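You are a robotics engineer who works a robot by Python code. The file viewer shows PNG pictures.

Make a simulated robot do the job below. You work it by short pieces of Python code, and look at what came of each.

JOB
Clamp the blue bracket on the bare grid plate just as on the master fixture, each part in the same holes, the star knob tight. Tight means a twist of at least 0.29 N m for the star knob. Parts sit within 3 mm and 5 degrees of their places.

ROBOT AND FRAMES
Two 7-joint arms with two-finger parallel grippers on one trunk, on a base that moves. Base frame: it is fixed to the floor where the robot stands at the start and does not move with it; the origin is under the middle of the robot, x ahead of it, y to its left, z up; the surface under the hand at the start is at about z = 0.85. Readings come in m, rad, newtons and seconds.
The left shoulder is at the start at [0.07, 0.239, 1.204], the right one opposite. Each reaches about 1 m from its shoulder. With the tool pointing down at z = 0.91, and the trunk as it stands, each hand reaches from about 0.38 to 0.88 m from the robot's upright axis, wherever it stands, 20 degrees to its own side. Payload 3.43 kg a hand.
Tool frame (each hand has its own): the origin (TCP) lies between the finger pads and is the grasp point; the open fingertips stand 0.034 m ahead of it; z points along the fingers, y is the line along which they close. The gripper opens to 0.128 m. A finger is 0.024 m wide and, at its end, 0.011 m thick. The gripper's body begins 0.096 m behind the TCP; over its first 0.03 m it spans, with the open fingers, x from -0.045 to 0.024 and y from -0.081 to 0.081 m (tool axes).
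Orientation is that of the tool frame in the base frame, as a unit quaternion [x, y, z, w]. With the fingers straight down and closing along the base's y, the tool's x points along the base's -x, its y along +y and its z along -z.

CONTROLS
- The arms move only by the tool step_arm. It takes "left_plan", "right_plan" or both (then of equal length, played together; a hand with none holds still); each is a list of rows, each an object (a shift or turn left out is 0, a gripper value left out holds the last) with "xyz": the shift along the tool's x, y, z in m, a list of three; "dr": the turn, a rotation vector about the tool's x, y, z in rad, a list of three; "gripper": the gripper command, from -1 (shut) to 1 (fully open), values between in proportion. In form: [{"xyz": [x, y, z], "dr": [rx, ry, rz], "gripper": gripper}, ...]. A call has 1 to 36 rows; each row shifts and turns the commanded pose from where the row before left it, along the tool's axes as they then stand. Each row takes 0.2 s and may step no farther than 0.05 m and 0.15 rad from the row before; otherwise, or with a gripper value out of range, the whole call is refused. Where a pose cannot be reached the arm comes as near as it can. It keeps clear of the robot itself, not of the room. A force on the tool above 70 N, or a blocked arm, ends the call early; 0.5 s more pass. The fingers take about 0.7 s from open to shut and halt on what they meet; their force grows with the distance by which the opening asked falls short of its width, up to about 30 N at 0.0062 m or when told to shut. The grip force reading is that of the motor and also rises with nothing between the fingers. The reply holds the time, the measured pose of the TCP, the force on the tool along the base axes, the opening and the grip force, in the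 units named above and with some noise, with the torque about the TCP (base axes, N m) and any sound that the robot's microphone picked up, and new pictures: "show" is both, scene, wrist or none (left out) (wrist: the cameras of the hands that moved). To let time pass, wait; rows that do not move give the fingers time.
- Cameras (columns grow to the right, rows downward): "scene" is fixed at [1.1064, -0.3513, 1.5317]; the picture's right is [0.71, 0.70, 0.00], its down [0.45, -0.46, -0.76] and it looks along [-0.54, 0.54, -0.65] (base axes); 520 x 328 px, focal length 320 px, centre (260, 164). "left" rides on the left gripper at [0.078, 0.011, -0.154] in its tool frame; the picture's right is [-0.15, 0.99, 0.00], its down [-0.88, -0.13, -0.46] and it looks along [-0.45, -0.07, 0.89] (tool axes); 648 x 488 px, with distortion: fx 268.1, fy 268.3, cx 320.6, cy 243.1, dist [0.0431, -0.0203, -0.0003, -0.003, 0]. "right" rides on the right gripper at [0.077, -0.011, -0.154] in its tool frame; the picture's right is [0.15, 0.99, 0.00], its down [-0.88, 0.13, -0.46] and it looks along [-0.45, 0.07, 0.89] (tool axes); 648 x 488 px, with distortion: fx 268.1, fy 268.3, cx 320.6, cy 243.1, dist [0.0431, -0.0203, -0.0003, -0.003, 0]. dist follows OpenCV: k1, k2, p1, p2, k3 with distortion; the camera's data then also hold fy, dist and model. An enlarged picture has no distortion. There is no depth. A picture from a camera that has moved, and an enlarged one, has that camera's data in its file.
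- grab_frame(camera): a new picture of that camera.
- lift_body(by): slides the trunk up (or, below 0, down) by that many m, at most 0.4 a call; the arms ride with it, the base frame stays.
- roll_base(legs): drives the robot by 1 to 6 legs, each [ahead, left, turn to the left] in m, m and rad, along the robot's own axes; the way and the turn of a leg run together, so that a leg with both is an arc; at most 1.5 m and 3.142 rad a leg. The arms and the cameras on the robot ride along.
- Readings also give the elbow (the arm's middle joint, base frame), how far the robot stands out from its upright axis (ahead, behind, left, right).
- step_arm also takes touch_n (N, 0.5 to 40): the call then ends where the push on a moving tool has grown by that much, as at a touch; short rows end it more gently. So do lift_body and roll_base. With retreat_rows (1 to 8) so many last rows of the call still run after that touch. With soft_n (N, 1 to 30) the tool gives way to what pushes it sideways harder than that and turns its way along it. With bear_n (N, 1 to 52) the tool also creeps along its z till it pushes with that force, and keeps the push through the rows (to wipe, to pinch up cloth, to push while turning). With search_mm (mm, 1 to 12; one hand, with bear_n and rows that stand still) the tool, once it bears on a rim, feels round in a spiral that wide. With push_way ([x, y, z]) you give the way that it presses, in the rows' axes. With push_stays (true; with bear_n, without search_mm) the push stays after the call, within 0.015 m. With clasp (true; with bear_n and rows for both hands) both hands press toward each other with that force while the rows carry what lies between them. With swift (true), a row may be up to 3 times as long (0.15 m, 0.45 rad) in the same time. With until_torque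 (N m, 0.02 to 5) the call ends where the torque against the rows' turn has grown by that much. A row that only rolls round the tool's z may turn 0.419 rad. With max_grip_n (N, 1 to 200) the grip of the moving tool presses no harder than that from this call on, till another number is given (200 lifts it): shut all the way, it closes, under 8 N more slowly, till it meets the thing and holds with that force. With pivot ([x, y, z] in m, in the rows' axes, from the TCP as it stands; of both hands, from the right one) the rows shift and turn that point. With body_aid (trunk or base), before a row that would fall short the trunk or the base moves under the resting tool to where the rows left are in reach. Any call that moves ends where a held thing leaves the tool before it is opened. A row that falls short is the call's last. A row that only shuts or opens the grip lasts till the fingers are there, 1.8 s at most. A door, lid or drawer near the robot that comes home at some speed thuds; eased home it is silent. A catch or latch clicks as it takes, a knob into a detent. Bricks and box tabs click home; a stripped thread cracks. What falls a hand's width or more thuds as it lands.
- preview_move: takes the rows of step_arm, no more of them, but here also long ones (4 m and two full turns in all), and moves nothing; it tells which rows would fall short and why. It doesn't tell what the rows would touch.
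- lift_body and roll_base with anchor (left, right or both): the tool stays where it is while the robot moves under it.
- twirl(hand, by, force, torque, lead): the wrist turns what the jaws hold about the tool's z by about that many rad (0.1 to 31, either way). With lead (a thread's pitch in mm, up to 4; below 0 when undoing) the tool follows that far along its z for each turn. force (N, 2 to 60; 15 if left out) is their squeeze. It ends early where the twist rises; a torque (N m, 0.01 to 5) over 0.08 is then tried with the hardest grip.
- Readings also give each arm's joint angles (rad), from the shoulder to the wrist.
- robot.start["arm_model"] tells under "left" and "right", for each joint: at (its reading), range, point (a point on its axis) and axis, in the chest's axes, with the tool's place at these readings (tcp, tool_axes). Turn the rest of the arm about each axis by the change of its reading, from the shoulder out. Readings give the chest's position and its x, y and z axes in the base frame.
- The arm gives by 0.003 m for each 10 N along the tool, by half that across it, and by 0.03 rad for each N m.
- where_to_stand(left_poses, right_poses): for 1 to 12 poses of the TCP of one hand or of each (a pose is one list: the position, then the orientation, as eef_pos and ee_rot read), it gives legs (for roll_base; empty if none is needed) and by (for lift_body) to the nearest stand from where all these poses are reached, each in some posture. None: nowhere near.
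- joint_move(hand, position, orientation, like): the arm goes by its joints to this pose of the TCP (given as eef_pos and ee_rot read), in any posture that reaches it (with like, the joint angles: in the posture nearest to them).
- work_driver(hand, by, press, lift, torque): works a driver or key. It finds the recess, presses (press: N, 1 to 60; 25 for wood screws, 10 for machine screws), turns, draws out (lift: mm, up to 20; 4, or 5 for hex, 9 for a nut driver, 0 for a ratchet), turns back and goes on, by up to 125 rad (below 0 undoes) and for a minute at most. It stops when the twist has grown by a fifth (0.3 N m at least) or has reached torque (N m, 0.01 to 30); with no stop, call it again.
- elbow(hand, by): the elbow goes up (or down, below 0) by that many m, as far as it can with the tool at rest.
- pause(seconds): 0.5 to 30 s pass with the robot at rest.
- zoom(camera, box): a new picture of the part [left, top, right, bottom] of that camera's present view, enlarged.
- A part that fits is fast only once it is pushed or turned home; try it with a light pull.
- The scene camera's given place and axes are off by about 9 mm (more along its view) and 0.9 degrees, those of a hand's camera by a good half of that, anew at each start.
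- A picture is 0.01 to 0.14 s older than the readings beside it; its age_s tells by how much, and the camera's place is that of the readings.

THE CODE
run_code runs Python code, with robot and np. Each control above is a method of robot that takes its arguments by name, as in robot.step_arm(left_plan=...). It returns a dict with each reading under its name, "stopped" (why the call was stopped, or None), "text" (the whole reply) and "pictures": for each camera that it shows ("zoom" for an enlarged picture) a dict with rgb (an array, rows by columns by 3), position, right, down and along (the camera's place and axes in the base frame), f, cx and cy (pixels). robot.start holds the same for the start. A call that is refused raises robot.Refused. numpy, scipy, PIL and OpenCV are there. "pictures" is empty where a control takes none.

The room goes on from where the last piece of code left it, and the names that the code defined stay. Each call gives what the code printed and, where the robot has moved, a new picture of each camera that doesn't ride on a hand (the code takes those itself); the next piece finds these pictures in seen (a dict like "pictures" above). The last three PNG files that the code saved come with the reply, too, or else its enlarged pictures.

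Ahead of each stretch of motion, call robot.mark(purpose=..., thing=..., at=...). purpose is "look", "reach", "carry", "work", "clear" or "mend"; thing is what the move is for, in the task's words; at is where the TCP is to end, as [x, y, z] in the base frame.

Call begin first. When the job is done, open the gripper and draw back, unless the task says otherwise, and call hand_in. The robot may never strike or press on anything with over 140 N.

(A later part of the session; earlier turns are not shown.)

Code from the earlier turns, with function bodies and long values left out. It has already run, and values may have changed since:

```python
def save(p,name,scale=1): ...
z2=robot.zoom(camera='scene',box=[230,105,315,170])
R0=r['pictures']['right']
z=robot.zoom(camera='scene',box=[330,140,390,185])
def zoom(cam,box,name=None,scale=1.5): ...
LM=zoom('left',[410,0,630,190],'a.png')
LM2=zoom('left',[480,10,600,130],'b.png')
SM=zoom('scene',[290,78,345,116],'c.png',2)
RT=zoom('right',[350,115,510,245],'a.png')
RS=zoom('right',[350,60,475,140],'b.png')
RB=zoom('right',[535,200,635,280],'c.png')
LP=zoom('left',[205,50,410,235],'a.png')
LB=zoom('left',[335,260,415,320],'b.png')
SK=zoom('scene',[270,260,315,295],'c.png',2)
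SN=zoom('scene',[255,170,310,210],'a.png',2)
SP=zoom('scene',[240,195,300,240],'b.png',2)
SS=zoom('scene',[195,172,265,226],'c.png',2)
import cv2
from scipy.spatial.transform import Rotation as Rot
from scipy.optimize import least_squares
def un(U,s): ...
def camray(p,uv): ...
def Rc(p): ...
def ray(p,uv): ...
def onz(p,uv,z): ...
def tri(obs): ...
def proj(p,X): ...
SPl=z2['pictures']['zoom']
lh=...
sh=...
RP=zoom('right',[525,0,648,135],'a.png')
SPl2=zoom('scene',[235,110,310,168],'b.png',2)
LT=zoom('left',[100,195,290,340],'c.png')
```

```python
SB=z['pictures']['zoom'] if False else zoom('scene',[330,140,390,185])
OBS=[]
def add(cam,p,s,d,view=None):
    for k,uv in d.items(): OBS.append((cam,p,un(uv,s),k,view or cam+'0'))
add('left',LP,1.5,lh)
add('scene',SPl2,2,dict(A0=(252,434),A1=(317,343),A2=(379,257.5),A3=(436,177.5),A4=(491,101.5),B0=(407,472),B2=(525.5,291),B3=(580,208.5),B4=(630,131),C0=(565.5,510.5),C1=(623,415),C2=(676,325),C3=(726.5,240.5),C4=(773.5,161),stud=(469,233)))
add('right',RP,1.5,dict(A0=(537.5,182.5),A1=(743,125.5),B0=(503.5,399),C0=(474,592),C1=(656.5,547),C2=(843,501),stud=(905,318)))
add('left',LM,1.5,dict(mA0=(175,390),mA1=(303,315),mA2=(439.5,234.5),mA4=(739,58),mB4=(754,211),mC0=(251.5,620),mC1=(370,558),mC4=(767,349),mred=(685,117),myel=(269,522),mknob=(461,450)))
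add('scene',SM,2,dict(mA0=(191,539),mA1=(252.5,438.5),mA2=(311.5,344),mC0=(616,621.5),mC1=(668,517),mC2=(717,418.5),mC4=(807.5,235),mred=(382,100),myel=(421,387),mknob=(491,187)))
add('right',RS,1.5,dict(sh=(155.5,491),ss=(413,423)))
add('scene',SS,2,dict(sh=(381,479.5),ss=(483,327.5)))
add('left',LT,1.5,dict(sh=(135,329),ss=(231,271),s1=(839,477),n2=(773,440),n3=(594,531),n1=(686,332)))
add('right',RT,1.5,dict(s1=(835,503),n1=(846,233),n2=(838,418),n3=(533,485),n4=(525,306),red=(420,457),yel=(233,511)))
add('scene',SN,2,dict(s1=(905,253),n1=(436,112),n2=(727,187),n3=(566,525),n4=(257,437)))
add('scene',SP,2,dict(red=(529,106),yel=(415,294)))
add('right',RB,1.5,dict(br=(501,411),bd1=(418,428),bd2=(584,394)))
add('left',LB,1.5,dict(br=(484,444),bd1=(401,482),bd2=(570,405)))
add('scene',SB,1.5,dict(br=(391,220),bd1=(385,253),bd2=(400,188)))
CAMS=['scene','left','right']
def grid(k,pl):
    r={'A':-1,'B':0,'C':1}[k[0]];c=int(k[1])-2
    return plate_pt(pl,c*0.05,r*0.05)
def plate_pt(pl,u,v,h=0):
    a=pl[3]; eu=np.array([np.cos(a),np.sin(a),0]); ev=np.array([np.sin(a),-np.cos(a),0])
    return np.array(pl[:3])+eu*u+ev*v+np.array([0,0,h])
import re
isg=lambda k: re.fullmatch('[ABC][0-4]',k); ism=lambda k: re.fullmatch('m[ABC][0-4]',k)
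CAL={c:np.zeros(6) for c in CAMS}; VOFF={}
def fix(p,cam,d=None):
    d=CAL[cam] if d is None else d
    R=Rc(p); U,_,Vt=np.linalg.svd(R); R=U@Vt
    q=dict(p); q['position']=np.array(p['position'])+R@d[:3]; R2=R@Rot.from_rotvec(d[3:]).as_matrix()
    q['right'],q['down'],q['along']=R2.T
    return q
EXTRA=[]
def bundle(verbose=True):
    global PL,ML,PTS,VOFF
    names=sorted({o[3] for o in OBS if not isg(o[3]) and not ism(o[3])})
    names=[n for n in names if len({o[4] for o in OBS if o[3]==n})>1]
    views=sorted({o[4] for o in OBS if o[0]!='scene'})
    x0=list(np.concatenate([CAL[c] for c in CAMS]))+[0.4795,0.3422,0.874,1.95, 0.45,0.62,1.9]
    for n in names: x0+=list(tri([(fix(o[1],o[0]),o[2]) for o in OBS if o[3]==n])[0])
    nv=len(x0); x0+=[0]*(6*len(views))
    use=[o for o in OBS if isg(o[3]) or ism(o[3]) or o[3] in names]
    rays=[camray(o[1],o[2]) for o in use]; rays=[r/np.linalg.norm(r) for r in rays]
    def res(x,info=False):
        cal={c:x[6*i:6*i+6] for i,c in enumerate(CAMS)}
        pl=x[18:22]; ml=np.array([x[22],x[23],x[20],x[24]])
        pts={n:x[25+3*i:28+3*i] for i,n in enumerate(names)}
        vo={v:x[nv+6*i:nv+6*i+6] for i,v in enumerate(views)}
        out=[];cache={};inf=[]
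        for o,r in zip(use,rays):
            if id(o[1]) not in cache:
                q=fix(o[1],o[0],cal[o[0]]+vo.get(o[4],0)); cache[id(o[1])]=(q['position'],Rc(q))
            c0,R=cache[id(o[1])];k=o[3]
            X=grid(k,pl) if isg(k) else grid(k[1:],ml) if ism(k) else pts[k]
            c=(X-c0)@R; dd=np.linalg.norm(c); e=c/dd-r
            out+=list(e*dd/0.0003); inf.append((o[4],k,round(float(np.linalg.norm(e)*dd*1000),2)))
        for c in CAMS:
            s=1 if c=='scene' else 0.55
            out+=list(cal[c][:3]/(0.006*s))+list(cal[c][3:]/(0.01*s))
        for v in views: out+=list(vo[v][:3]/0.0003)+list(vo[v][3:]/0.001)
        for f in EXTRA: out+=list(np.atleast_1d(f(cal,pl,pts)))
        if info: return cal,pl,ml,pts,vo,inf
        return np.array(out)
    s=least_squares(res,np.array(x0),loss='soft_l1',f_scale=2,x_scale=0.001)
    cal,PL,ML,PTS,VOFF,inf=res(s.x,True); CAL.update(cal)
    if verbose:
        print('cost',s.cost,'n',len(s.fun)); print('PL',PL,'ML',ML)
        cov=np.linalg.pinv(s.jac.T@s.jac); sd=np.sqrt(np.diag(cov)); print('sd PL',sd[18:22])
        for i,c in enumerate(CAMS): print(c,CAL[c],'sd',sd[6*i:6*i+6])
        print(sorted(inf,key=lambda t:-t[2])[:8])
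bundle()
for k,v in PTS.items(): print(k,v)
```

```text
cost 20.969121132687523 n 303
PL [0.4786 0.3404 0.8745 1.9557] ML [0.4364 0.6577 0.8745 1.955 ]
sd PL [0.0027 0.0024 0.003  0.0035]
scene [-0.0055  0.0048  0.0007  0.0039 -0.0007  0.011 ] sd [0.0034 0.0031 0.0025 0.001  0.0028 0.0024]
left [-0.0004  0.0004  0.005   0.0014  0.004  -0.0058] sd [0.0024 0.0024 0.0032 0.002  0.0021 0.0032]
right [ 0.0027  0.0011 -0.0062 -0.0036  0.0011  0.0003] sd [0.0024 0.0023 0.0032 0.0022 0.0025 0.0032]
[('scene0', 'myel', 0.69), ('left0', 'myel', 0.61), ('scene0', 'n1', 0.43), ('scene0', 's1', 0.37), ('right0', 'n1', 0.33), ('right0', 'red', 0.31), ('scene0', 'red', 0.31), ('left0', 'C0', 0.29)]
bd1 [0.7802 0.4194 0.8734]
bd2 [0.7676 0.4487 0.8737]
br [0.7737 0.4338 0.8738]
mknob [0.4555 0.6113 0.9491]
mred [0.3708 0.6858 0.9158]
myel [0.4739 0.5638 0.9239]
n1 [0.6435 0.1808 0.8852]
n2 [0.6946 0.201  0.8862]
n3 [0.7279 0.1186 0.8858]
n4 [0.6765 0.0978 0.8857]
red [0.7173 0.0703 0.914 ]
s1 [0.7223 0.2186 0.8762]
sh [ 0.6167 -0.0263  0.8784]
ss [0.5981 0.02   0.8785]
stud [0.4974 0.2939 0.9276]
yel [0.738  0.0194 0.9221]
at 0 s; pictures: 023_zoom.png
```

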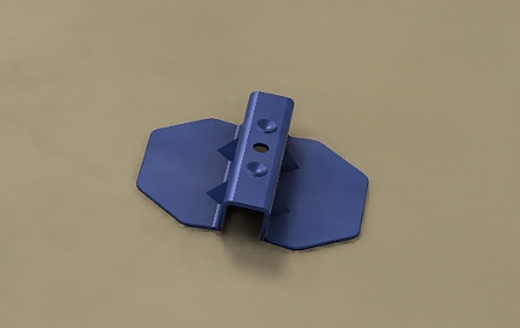

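```python
def toplate(pl,X):
    a=pl[3]; eu=np.array([np.cos(a),np.sin(a),0]); ev=np.array([np.sin(a),-np.cos(a),0]); d=np.array(X)-pl[:3]
    return np.array([d@eu,d@ev,d[2]])
def T(*o): return tri([(fix(p,c),un(uv,s)) for c,p,s,uv in o])
def Z(c,p,s,uv,z): return onz(fix(p,c),un(uv,s),z)
mm=lambda X:np.round(np.array(X)*1000,1)
for k in ['mknob','mred','myel']: print(k,mm(toplate(ML,PTS[k])))
for k in ['n1','n2','n3','n4','red','yel','s1','sh','ss','stud','br','bd1','bd2']: print(k,mm(toplate(PL,PTS[k])))
print('master nest corner -u,+v (scene) at h', [ (h,mm(toplate(ML,Z('scene',SM,2,(612,388),ML[2]+h)))) for h in (0.011,0.012,0.013,0.014)])
print(' bottom',mm(toplate(ML,Z('scene',SM,2,(607,435),ML[2]))))
print('master nest corner -u,-v (left)',[ (h,mm(toplate(ML,Z('left',LM2,1.5,(277,440),ML[2]+h)))) for h in (0.011,0.012,0.013,0.014)])
print(' bottom',mm(toplate(ML,Z('left',LM2,1.5,(248,441),ML[2]))))
print('+u,-v',mm(toplate(ML,Z('left',LM2,1.5,(704,197),ML[2]+0.012))),'+u,+v',mm(toplate(ML,Z('left',LM2,1.5,(735,453),ML[2]+0.012))))
# nest bottom corner in tray
for h in (0.010,0.012,0.014,0.016): print(h,mm(toplate(PL,Z('scene',SN,2,(562,580),PTS['n3'][2]-h))))
# rib top corners, stop
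print('rib', [mm(toplate(PL,T(('scene',SN,2,a),('right',RT,1.5,b))[0])) for a,b in [((367,205),(718,277)),((662,285),(716,463)),((342,294),(661,281)),((637,372),(663,461))]])
print('stop', [mm(toplate(PL,T(('scene',SN,2,a),('right',RT,1.5,b))[0])) for a,b in [((737,332),(680,542)),((754,336),(679,556)),((792,244),(759,540)),((776,241),(761,526)),((713,417),(645,509))]])
print('strap',[mm(toplate(PL,Z('right',RS,1.5,uv,PTS['ss'][2]))) for uv in [(74,436),(94,580),(882,373),(884,222)]])
print('mstrap',[mm(toplate(ML,T(('scene',SM,2,a),('left',LM,1.5,b))[0])) for a,b in [((347,427),(221,505)),((463,444),(244,574)),((622,148),(680,335))]])
print('bracket top corners',[mm(toplate(PL,T(('scene',SB,1.5,a),('right',RB,1.5,b))[0])) for a,b in [((347,301),(294,420)),((397,311),(286,483)),((434,147),(707,398)),((386,137),(722,332))]])
print('bracket wing corners',[mm(toplate(PL,T(('scene',SB,1.5,a),('right',RB,1.5,b),('left',LB,1.5,c))[0])) for a,b,c in [((205,279),(352,192),(231,230)),((228,196),(566,143),(450,124)),((538,355),(284,573),(479,603)),((553,267),(490,535),(689,510))]])
RK=zoom('right',[300,238,366,288],'a.png')
```

```text
mknob [-50.2   0.3  74.7]
mred [ 50.6 -50.3  41.3]
myel [-101.1   -0.5   49.5]
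n1 [-209.9   92.9   10.8]
n2 [-210.3  147.8   11.7]
n3 [-299.1  147.7   11.3]
n4 [-299.1   92.3   11.3]
red [-340.   119.7   39.5]
yel [-394.9  119.9   47.6]
s1 [-204.4  180.1    1.8]
sh [-391.8   -9.8    3.9]
ss [-341.9   -9.6    4.1]
stud [-50.1  -0.1  53.1]
br [-24.3 308.5  -0.7]
bd1 [-40.  309.1  -1. ]
bd2 [ -8.1 308.5  -0.8]
master nest corner -u,+v (scene) at h [(0.011, array([-14.9,  26.9,  11. ])), (0.012, array([-16.7,  27.2,  12. ])), (0.013, array([-18.6,  27.6,  13. ])), (0.014, array([-20.4,  27.9,  14. ]))]
 bottom [-17.6  27.7   0. ]
master nest corner -u,-v (left) [(0.011, array([-19. , -26.8,  11. ])), (0.012, array([-19.5, -27. ,  12. ])), (0.013, array([-20.1, -27.3,  13. ])), (0.014, array([-20.6, -27.5,  14. ]))]
 bottom [-19.  -27.3   0. ]
+u,-v [ 71.1 -26.8  12. ] +u,+v [71.1 28.6 12. ]
0.01 [-302.   148.5    1.3]
0.012 [-300.3  148.    -0.7]
0.014 [-298.5  147.5   -2.7]
0.016 [-296.7  146.9   -4.7]
rib [array([-250.4,   93.6,   22.8]), array([-251.2,  148.1,   24. ]), array([-261.6,   93.9,   12. ]), array([-262. ,  148.1,   13.4])]
stop [array([-266.2,  166. ,   33.4]), array([-267.5,  169.4,   35.1]), array([-245.4,  169.1,   36.6]), array([-243.8,  165.8,   34.6]), array([-266.7,  163.1,   12.3])]
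strap [array([-405.5,  -22.8,    4.1]), array([-406. ,    3.4,    4.1]), array([-254.2,    2.9,    4.1]), array([-253.8,  -22.4,    4.1])]
mstrap [array([-112.4,  -13.3,   42.9]), array([-113.2,   13.6,   44.7]), array([38.5, 12.1, 45.3])]
bracket top corners [array([-63.6, 302.4,  -3. ]), array([-64.8, 316.5,  -1.1]), array([ 16.1, 315.1,  -0.6]), array([ 17.6, 300.8,  -2.3])]
bracket wing corners [array([-45.9, 261.3, -20.9]), array([ -4.4, 260.3, -20.9]), array([-44.1, 357.4, -21.2]), array([ -2.2, 356.5, -20.5])]
at 0 s; pictures: a.png
```

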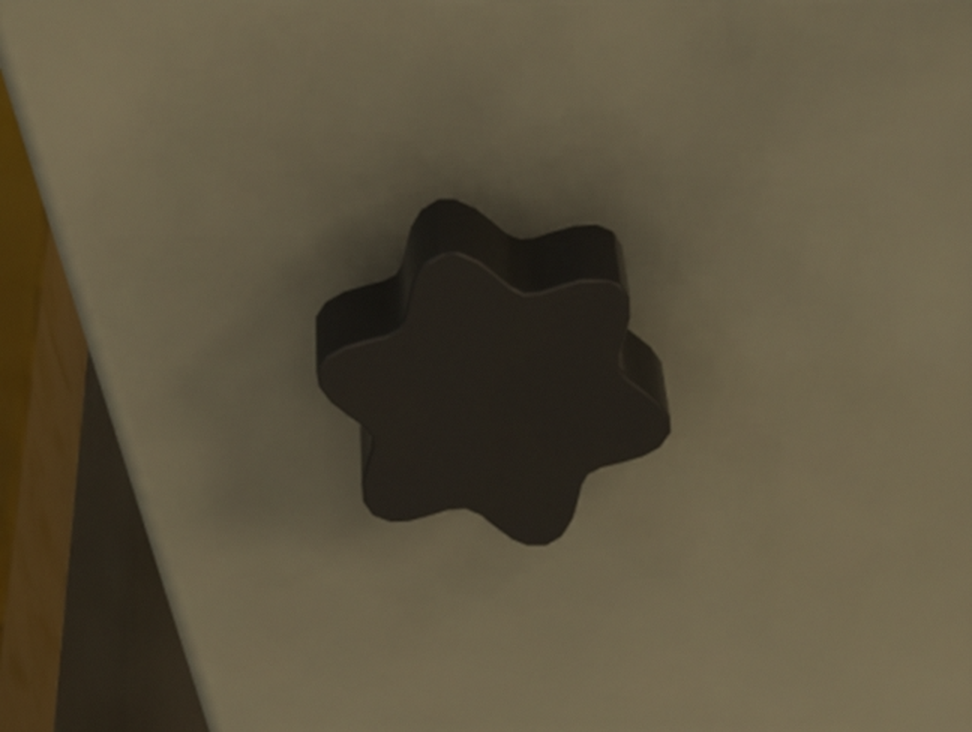

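```python
st=[(720,366),(578,497),(372,437),(322,256),(468,135),(660,187)]
rt=[(541,545),(372,512),(322,368),(449,253),(623,287),(669,432)]
sv=[(626,412),(474,438),(380,338),(416,213),(556,187),(664,287)]
rv=[(465,508),(371,437),(400,327),(526,294),(622,364),(586,474)]
kt=np.array([T(('scene',SK,2,a),('right',RK,1.5,b))[0] for a,b in zip(st,rt)])
kv=np.array([T(('scene',SK,2,a),('right',RK,1.5,b))[0] for a,b in zip(sv,rv)])
print(kt,kv,kt.mean(0),kv.mean(0))
for K in (kt,kv):
    d=K-K.mean(0); print(mm(np.hypot(d[:,0],d[:,1])),np.degrees(np.arctan2(d[:,1],d[:,0])))
print([mm(toplate(PL,Z('left',LB,1.5,uv,PL[2]-0.0208))) for uv in [(612,180),(204,373),(637,239),(245,421)]])
print('gusset',[mm(toplate(PL,T(('left',LB,1.5,a),('right',RB,1.5,b))[0])) for a,b in [((336,342),(360,313)),((367,411),(391,367)),((503,264),(523,278)),((533,333),(554,333))]])
RF1=zoom('right',[170,170,280,252],'a.png'); RF2=zoom('right',[370,200,480,282],'b.png')
RF=zoom('right',[90,150,570,400],'c.png')
```

```text
[[ 0.9059 -0.0268  0.882 ]
 [ 0.9043 -0.0506  0.8814]
 [ 0.8824 -0.0611  0.8813]
 [ 0.8627 -0.0472  0.8807]
 [ 0.8646 -0.0232  0.8808]
 [ 0.8859 -0.0129  0.8812]] [[ 0.9016 -0.0384  0.8815]
 [ 0.8914 -0.0532  0.8824]
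 [ 0.8748 -0.0514  0.8813]
 [ 0.8672 -0.0358  0.8814]
 [ 0.8767 -0.021   0.8804]
 [ 0.8944 -0.0227  0.8807]] [ 0.8843 -0.037   0.8812] [ 0.8844 -0.0371  0.8813]
[23.9 24.2 24.2 23.9 24.  24.2] [  25.1183  -34.3453  -94.4867 -154.618   145.012    86.2591]
[17.3 17.6 17.2 17.2 17.8 17.6] [  -4.2495  -66.3544 -123.8315  175.8382  115.629    55.0848]
[array([ 14.8, 284.7, -20.8]), array([-63.8, 285.8, -20.8]), array([ 13.5, 298. , -20.8]), array([-62.4, 298.8, -20.8])]
gusset [array([-40.5, 290.4, -19.2]), array([-40.3, 298.9,  -9.6]), array([ -8.4, 290. , -19.4]), array([ -8.7, 298.4,  -9.7])]
at 0 s; pictures: a.png, b.png, c.png
```

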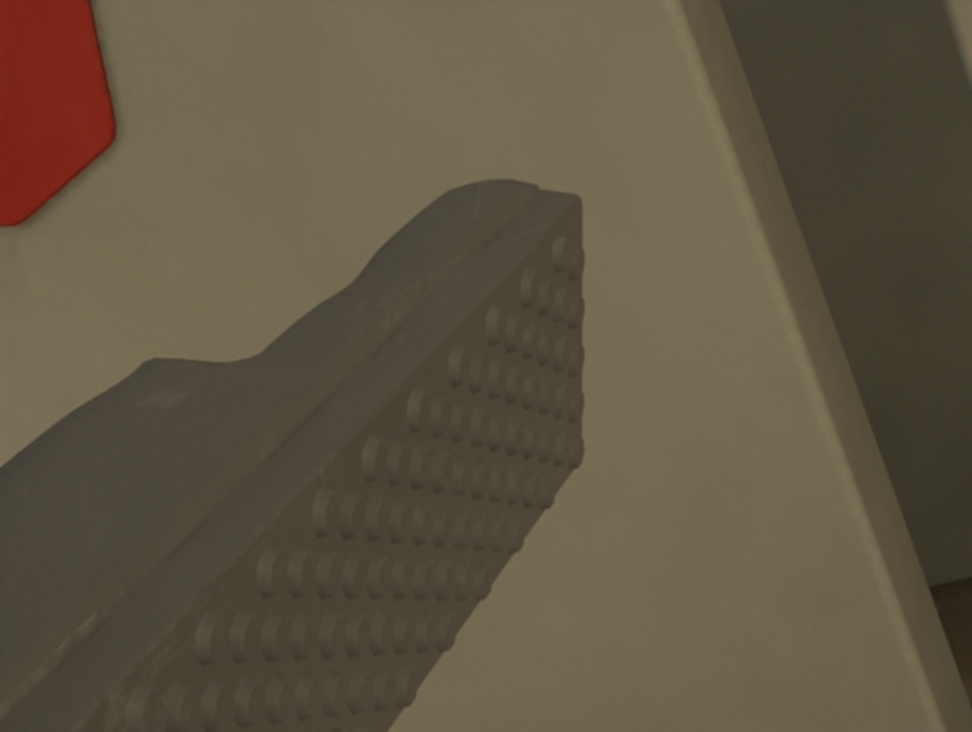

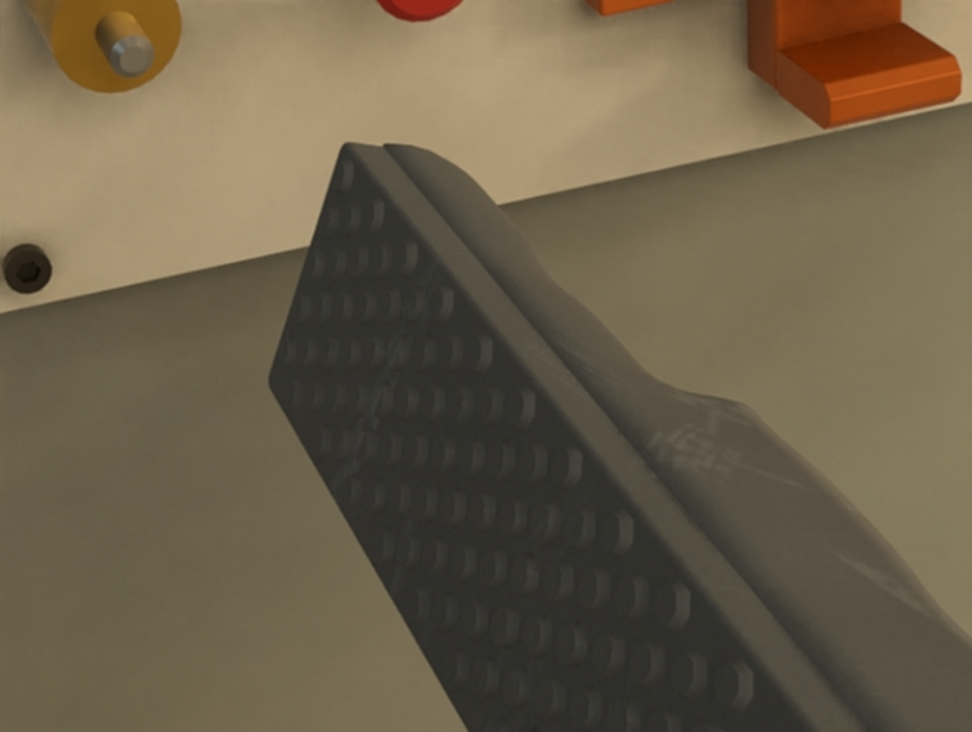

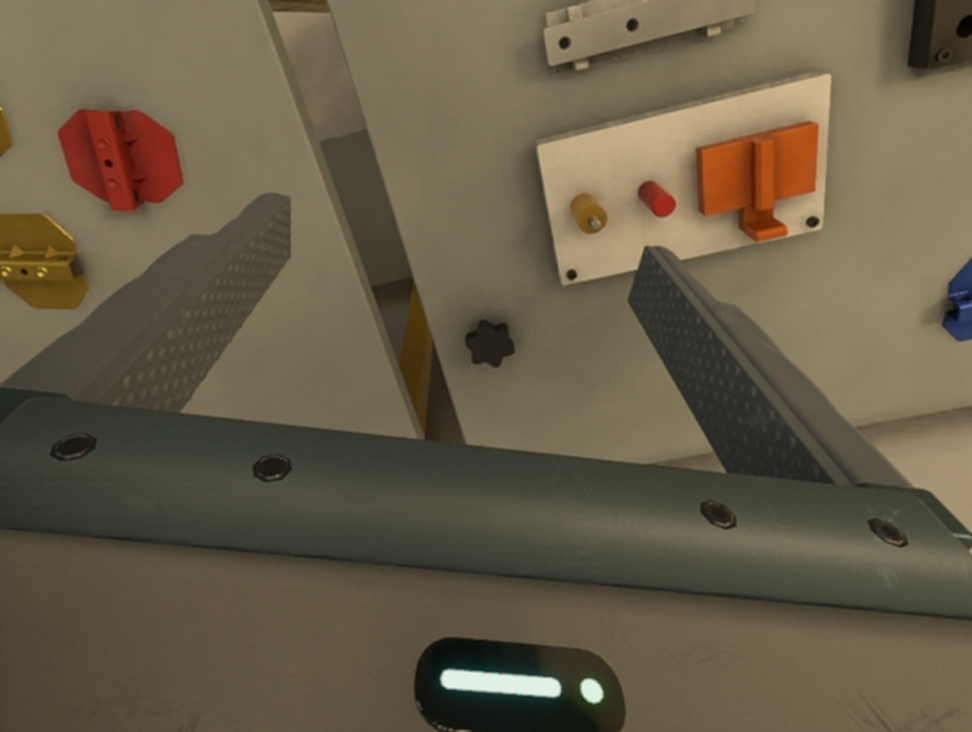

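```python
S=dict(robot.start)
def pose(h,s=None):
    s=s or S
    return np.array(s[h+'_eef_pos'],float),Rot.from_quat(s[h+'_ee_rot']).as_matrix()
def toolhit(h,p,s,uv,axis,val,st=None,cal=None):
    o,d=ray(fix(p,h,cal),un(uv,s)); P,R=pose(h,st); o=R.T@(o-P); d=R.T@d
    return o+d*(val-o[axis])/d[axis]
print(S['right_eef_pos'],S['right_ee_rot'])
for cal in (None,np.zeros(6)):
    for p,uv in [(RF1,(581,195)),(RF1,(580,466)),(RF2,(344,141)),(RF2,(267,384))]:
        print(mm(toolhit('right',p,1.5,uv,2,0.034,cal=cal)))
LF1=zoom('left',[170,195,280,277],'a.png'); LF2=zoom('left',[370,170,480,252],'b.png')
SF=zoom('scene',[150,120,250,185],'c.png',2)
```

```text
[0.6888, -0.0944, 1.1717] [0.001, 1.0, 0.0, 0.0]
[ 13.  -61.9  34. ]
[-11.4 -61.8  34. ]
[13.6 69.  34. ]
[-10.3  69.1  34. ]
[ 13.5 -62.9  34. ]
[-10.1 -62.9  34. ]
[14.1 63.7 34. ]
[-8.9 63.7 34. ]
at 0 s; pictures: a.png, b.png, c.png
```

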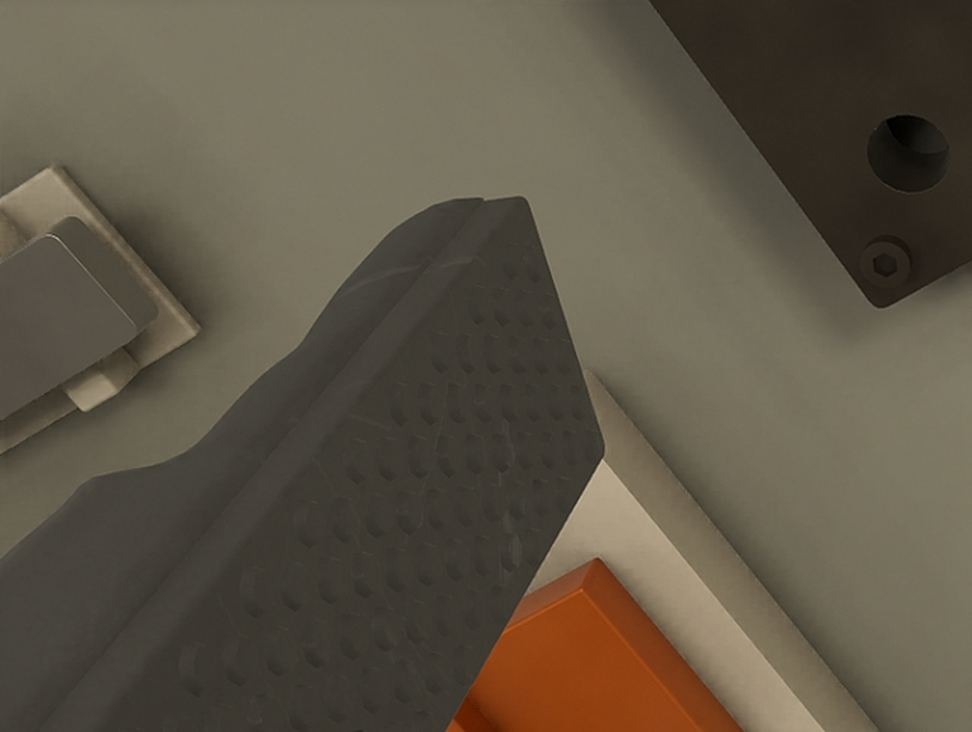

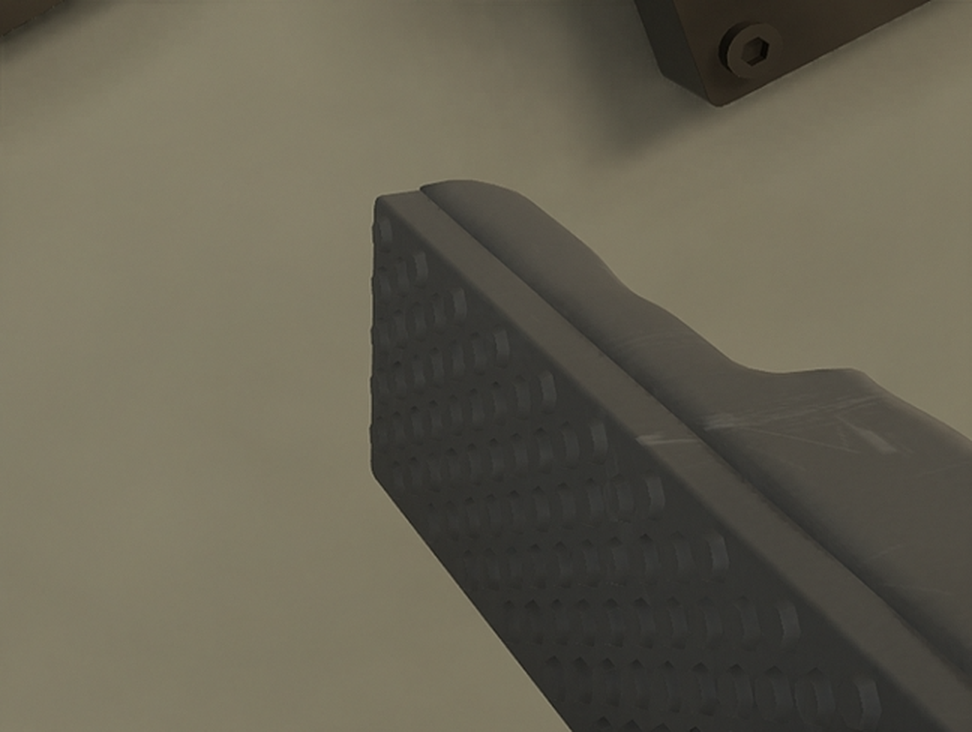

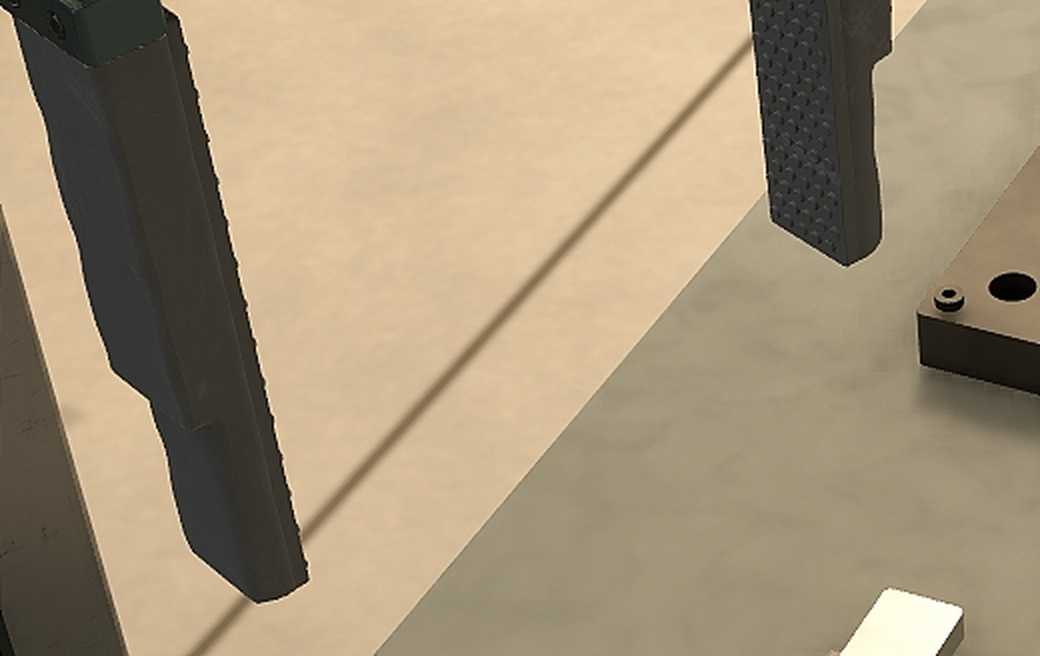

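```python
KN=[]
def addknown(cam,p,s,uv,h,tp,st=None):
    P,R=pose(h,st); r=camray(p,un(uv,s)); KN.append((cam,p,r/np.linalg.norm(r),P+R@np.array(tp)))
g=0.064;w=0.012;zt=0.034
addknown('right',RF1,1.5,(581,195),'right',(w,-g,zt)); addknown('right',RF1,1.5,(580,466),'right',(-w,-g,zt))
addknown('right',RF2,1.5,(344,141),'right',(w,g,zt)); addknown('right',RF2,1.5,(267,384),'right',(-w,g,zt))
addknown('left',LF1,1.5,(526,195),'left',(w,-g,zt)); addknown('left',LF1,1.5,(606,455),'left',(-w,-g,zt))
addknown('left',LF2,1.5,(376,196),'left',(w,g,zt)); addknown('left',LF2,1.5,(371,471),'left',(-w,g,zt))
addknown('scene',SF,2,(771,221),'right',(w,g,zt)); addknown('scene',SF,2,(847,267),'right',(-w,g,zt)); addknown('scene',SF,2,(310,581),'right',(-w,-g,zt))
def kres(cal,pl,pts):
    out=[]
    for cam,p,r,X in KN:
        q=fix(p,cam,cal[cam]); c=(X-q['position'])@Rc(q); dd=np.linalg.norm(c); out+=list((c/dd-r)*dd/0.0004)
    return np.array(out)
EXTRA[:]=[kres]
bundle()
print((kres(CAL,PL,PTS)*0.4).reshape(-1,3))
for k,v in PTS.items(): print(k,v,mm(toplate(PL,v)))
print(robot.start['arm_model']['right'])
print(robot.start['arm_model']['left'])
SF2=zoom('scene',[250,35,315,78],'c.png',2)
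```

```text
cost 38.27478929139156 n 336
PL [0.4819 0.338  0.8719 1.9533] ML [0.4406 0.6552 0.8719 1.9526]
sd PL [0.0006 0.0004 0.0005 0.0014]
scene [-0.0077  0.0079 -0.0005  0.0028  0.0017  0.0122] sd [0.0009 0.0007 0.001  0.001  0.0012 0.0013]
left [-0.0026  0.0019  0.0095  0.0005  0.0031 -0.0032] sd [0.0004 0.0004 0.0005 0.0019 0.0016 0.0015]
right [-0.001   0.0012 -0.0021 -0.0039  0.0012  0.0033] sd [0.0004 0.0005 0.0006 0.002  0.0017 0.0014]
[('scene0', 'myel', 0.71), ('left0', 'myel', 0.62), ('scene0', 'n1', 0.43), ('right0', 'red', 0.41), ('scene0', 'red', 0.41), ('right0', 'sh', 0.37), ('right0', 'n1', 0.36), ('right0', 'yel', 0.31)]
[[ 0.1326 -0.1262  0.0173]
 [ 0.128  -0.0427  0.0367]
 [-0.2719 -0.0487  0.084 ]
 [-0.4308  0.4726  0.1264]
 [ 0.382  -0.2438  0.1037]
 [ 0.6057 -0.1288  0.1831]
 [-0.7569 -0.189   0.2204]
 [-0.6162  0.4929  0.2442]
 [-0.5116 -0.5491 -0.0948]
 [-0.0253 -0.0055 -0.0025]
 [ 0.6131 -0.5926  0.1796]]
bd1 [0.7835 0.4162 0.8712] [-40.  308.9  -0.8]
bd2 [0.771  0.4455 0.8714] [ -8.2 308.3  -0.5]
br [0.7771 0.4306 0.8715] [-24.3 308.3  -0.4]
mknob [0.4595 0.6088 0.9465] [259.6  80.2  74.6]
mred [0.375  0.6835 0.9131] [360.4  29.8  41.1]
myel [0.4777 0.5612 0.9214] [208.6  79.4  49.5]
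n1 [0.6463 0.178  0.8828] [-209.8   92.7   10.9]
n2 [0.6974 0.1981 0.8838] [-210.2  147.7   11.9]
n3 [0.7304 0.1157 0.8834] [-299.   147.5   11.5]
n4 [0.6791 0.0949 0.8835] [-299.1   92.2   11.6]
red [0.7196 0.0672 0.9118] [-339.9  119.5   39.8]
s1 [0.7251 0.2157 0.8739] [-204.3  180.     1.9]
sh [ 0.6189 -0.0289  0.8759] [-391.5   -9.8    4. ]
ss [0.6005 0.0174 0.876 ] [-341.7   -9.7    4.1]
stud [0.5005 0.2915 0.9251] [-50.1  -0.1  53.2]
yel [0.7402 0.0164 0.9198] [-394.7  119.6   47.9]
{'at': [1.84569, 0.31748, -1.47707, 1.23726, -1.37968, 1.81985, -2.18445], 'range': [[-1.15192, 2.96706], [-0.40143, 2.56563], [-2.56563, 2.56563], [0.03491, 2.51327], [-2.86234, 2.86234], [-2.00713, 2.00713], [-3.00197, 3.00197]], 'point': [[0.0652, -0.1646, 0.0005], [0.0652, -0.2407, 0.0004], [0.1825, -0.2809, 0.0339], [0.4653, -0.3437, 0.1181], [0.5506, -0.2782, 0.1514], [0.6781, -0.0971, 0.2091], [0.6785, -0.097, 0.1541]], 'axis': [[0.0, -1.0, -0.0011], [0.2753, 0.001, -0.9613], [0.9133, -0.3125, 0.2613], [-0.3022, -0.0898, 0.949], [0.557, 0.7913, 0.2523], [-0.8169, 0.5768, -0.0053], [0.0078, 0.0018, -1.0]], 'slides': [False, False, False, False, False, False, False], 'tcp': [0.6799, -0.0967, -0.0269], 'tool_axes': [[-1.0, 0.0011, -0.0078], [0.0011, 1.0, 0.0019], [0.0078, 0.0018, -1.0]]}
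{'at': [-0.38362, 2.2993, 0.52569, 2.00277, 2.1951, -1.32924, 0.68539], 'range': [[-1.15192, 2.96706], [-0.40143, 2.56563], [-2.56563, 2.56563], [0.03491, 2.51327], [-2.86234, 2.86234], [-2.00713, 2.00713], [-3.00197, 3.00197]], 'point': [[0.0652, 0.162, 0.0008], [0.0652, 0.2382, 0.0009], [0.0969, 0.334, 0.0805], [0.2016, 0.5466, 0.267], [0.3028, 0.4979, 0.2604], [0.475, 0.357, 0.2067], [0.4754, 0.3571, 0.1517]], 'axis': [[0.0, -1.0, -0.0011], [0.9288, 0.0004, -0.3705], [-0.2466, -0.7455, -0.6192], [0.227, 0.5767, -0.7848], [-0.7524, 0.6155, 0.2347], [-0.6344, -0.7729, -0.0067], [-0.0078, -0.0023, 1.0]], 'slides': [False, False, False, False, False, False, False], 'tcp': [0.4769, 0.3575, -0.0293], 'tool_axes': [[-1.0, 0.0019, -0.0078], [0.0019, 1.0, 0.0023], [0.0078, 0.0023, -1.0]]}
at 0 s; pictures: c.png
```

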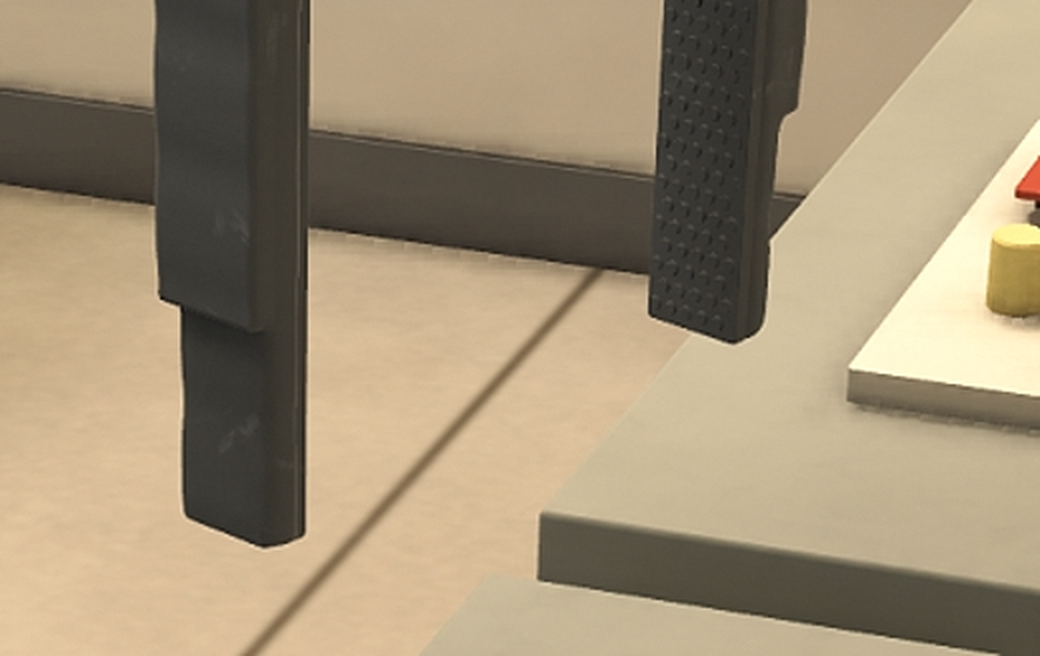

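```python
KN.clear()
g=0.0644
addknown('right',RF1,1.5,(581,195),'right',(w,-g,zt)); addknown('right',RF1,1.5,(580,466),'right',(-w,-g,zt))
addknown('right',RF2,1.5,(344,141),'right',(w,g,zt)); addknown('right',RF2,1.5,(267,384),'right',(-w,g,zt))
addknown('left',LF1,1.5,(526,195),'left',(w,-g,zt)); addknown('left',LF1,1.5,(606,455),'left',(-w,-g,zt))
addknown('left',LF2,1.5,(376,196),'left',(w,g,zt)); addknown('left',LF2,1.5,(371,471),'left',(-w,g,zt))
addknown('scene',SF,2,(771,221),'right',(w,g,zt)); addknown('scene',SF,2,(847,267),'right',(-w,g,zt)); addknown('scene',SF,2,(310,581),'right',(-w,-g,zt))
addknown('scene',SF2,2,(648,316),'left',(w,g,zt)); addknown('scene',SF2,2,(733,345),'left',(-w,g,zt)); addknown('scene',SF2,2,(305,534),'left',(-w,-g,zt))
bundle()
print((kres(CAL,PL,PTS)*0.4).reshape(-1,3))
for k,v in PTS.items(): print(k,v,mm(toplate(PL,v)))
print('master dimple',mm(toplate(ML,Z('left',LM2,1.5,(570,364),ML[2]+0.0335))), mm(toplate(ML,T(('left',LM2,1.5,(592,515)),('scene',SM,2,(619,212)))[0])))
print('table edge',[mm(toplate(PL,Z('right',R0,1.5,uv,0.85))) for uv in [(347,38),(450,3),(480,470),(900,440)]])
print('hole dia',mm(np.linalg.norm(Z('scene',SPl2,2,(380,472),PL[2])-Z('scene',SPl2,2,(434,472),PL[2]))))
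print('strap hole dia',mm(np.linalg.norm(Z('right',RS,1.5,(388,423),PTS['ss'][2])-Z('right',RS,1.5,(438,423),PTS['ss'][2]))))
print('stud dia',mm(np.linalg.norm(Z('scene',SPl2,2,(456.5,238),PTS['stud'][2])-Z('scene',SPl2,2,(482,238),PTS['stud'][2]))))
RD=np.diag([-1.,1,-1])
def Rpsi(psi): return Rot.from_euler('z',psi).as_matrix()@RD
def q7(P,psi): return [float(x) for x in list(P)+list(Rot.from_matrix(Rpsi(psi)).as_quat())]
psi0=PL[3]-np.pi/2
kt=np.array([T(('scene',SK,2,a),('right',RK,1.5,b))[0] for a,b in zip(st,rt)]); KC=kt.mean(0); print('knob',KC)
pp=lambda u,v,h: plate_pt(PL,u/1000,v/1000,h/1000)
rp=[q7(pp(-255,120,48),psi0),q7(pp(25,0,48),psi0),q7(pp(25,0,130),psi0),q7(pp(50,-50,44),psi0),q7(pp(-395,120,44),psi0),q7(pp(-100,0,44),psi0),q7(KC+[0,0,0.02],np.radians(-4.5)),q7(pp(-50,0,95),0)]
lp=[q7(pp(-24,308,22),psi0-np.pi/2),q7(pp(25,0,56),psi0)]
print(robot.where_to_stand(right_poses=rp,left_poses=lp)['text'])
print(robot.where_to_stand(right_poses=rp[:6],left_poses=lp)['text'])
print(robot.where_to_stand(right_poses=rp[:6])['text'])
```

```text
cost 33.571029313685834 n 345
PL [0.4822 0.3381 0.8721 1.9529] ML [0.441  0.6554 0.8721 1.9523]
sd PL [0.0005 0.0003 0.0003 0.001 ]
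scene [-0.0075  0.0078 -0.0012  0.0028  0.0016  0.0125] sd [0.0008 0.0007 0.0009 0.0009 0.001  0.001 ]
left [-0.0026  0.0018  0.0091 -0.0002  0.0031 -0.0028] sd [0.0004 0.0004 0.0004 0.0018 0.0015 0.0012]
right [-0.0008  0.0012 -0.003  -0.0044  0.0001  0.0034] sd [0.0004 0.0005 0.0006 0.002  0.0016 0.0012]
[('scene0', 'myel', 0.74), ('left0', 'myel', 0.64), ('right0', 'red', 0.41), ('scene0', 'red', 0.41), ('scene0', 'n1', 0.4), ('right0', 'n1', 0.35), ('right0', 'yel', 0.32), ('scene0', 'yel', 0.32)]
[[ 0.036  -0.0937 -0.0066]
 [ 0.0542 -0.1276  0.007 ]
 [-0.1859 -0.0377  0.057 ]
 [-0.3063  0.3832  0.09  ]
 [ 0.1518 -0.1821  0.033 ]
 [ 0.3719 -0.1281  0.1132]
 [-0.5146 -0.2383  0.1293]
 [-0.3693  0.385   0.1533]
 [-0.3586 -0.5848 -0.0804]
 [ 0.1093 -0.0604  0.0061]
 [ 0.2786 -0.3211  0.084 ]
 [-0.5743 -0.2092 -0.0156]
 [ 0.3037  0.0863 -0.0059]
 [ 0.5134  0.2862  0.0706]]
bd1 [0.784  0.4162 0.8714] [-40.  309.1  -0.7]
bd2 [0.7715 0.4455 0.8717] [ -8.2 308.5  -0.5]
br [0.7775 0.4306 0.8718] [-24.3 308.5  -0.4]
mknob [0.4598 0.609  0.9467] [259.7  80.2  74.6]
mred [0.3754 0.6837 0.9133] [360.5  29.7  41.2]
myel [0.478  0.5614 0.9216] [208.7  79.4  49.4]
n1 [0.6465 0.178  0.883 ] [-209.8   92.8   10.9]
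n2 [0.6977 0.1981 0.884 ] [-210.2  147.8   11.9]
n3 [0.7307 0.1156 0.8837] [-299.1  147.6   11.5]
n4 [0.6793 0.0949 0.8836] [-299.1   92.3   11.5]
red [0.7199 0.0673 0.9119] [-340.   119.6   39.8]
s1 [0.7255 0.2156 0.8741] [-204.4  180.1    2. ]
sh [ 0.6191 -0.0289  0.8761] [-391.6   -9.9    3.9]
ss [0.6006 0.0174 0.8762] [-341.7   -9.7    4.1]
stud [0.5007 0.2916 0.9253] [-50.1  -0.1  53.2]
yel [0.7405 0.0164 0.92  ] [-394.8  119.7   47.8]
master dimple [ 25.9 -15.4  33.5] [23.6 16.2 36.3]
table edge [array([-558.4, -165.7,  -22.1]), array([-458.7, -167.5,  -22.1]), array([-563.9,  371.5,  -22.1]), array([ 46.6, 460.3, -22.1])]
hole dia 15.9
strap hole dia 9.6
stud dia 7.5
knob [ 0.8867 -0.0407  0.8793]
legs: [[0.15, 0.15, 0.0], [0.0, 0.0, 0.262]]
by: 0.0
legs: [[0.15, 0.3, 0.0]]
by: 0.0
legs: [[0.075, 0.15, 0.0]]
by: 0.0
at 0 s; pictures: scene
```

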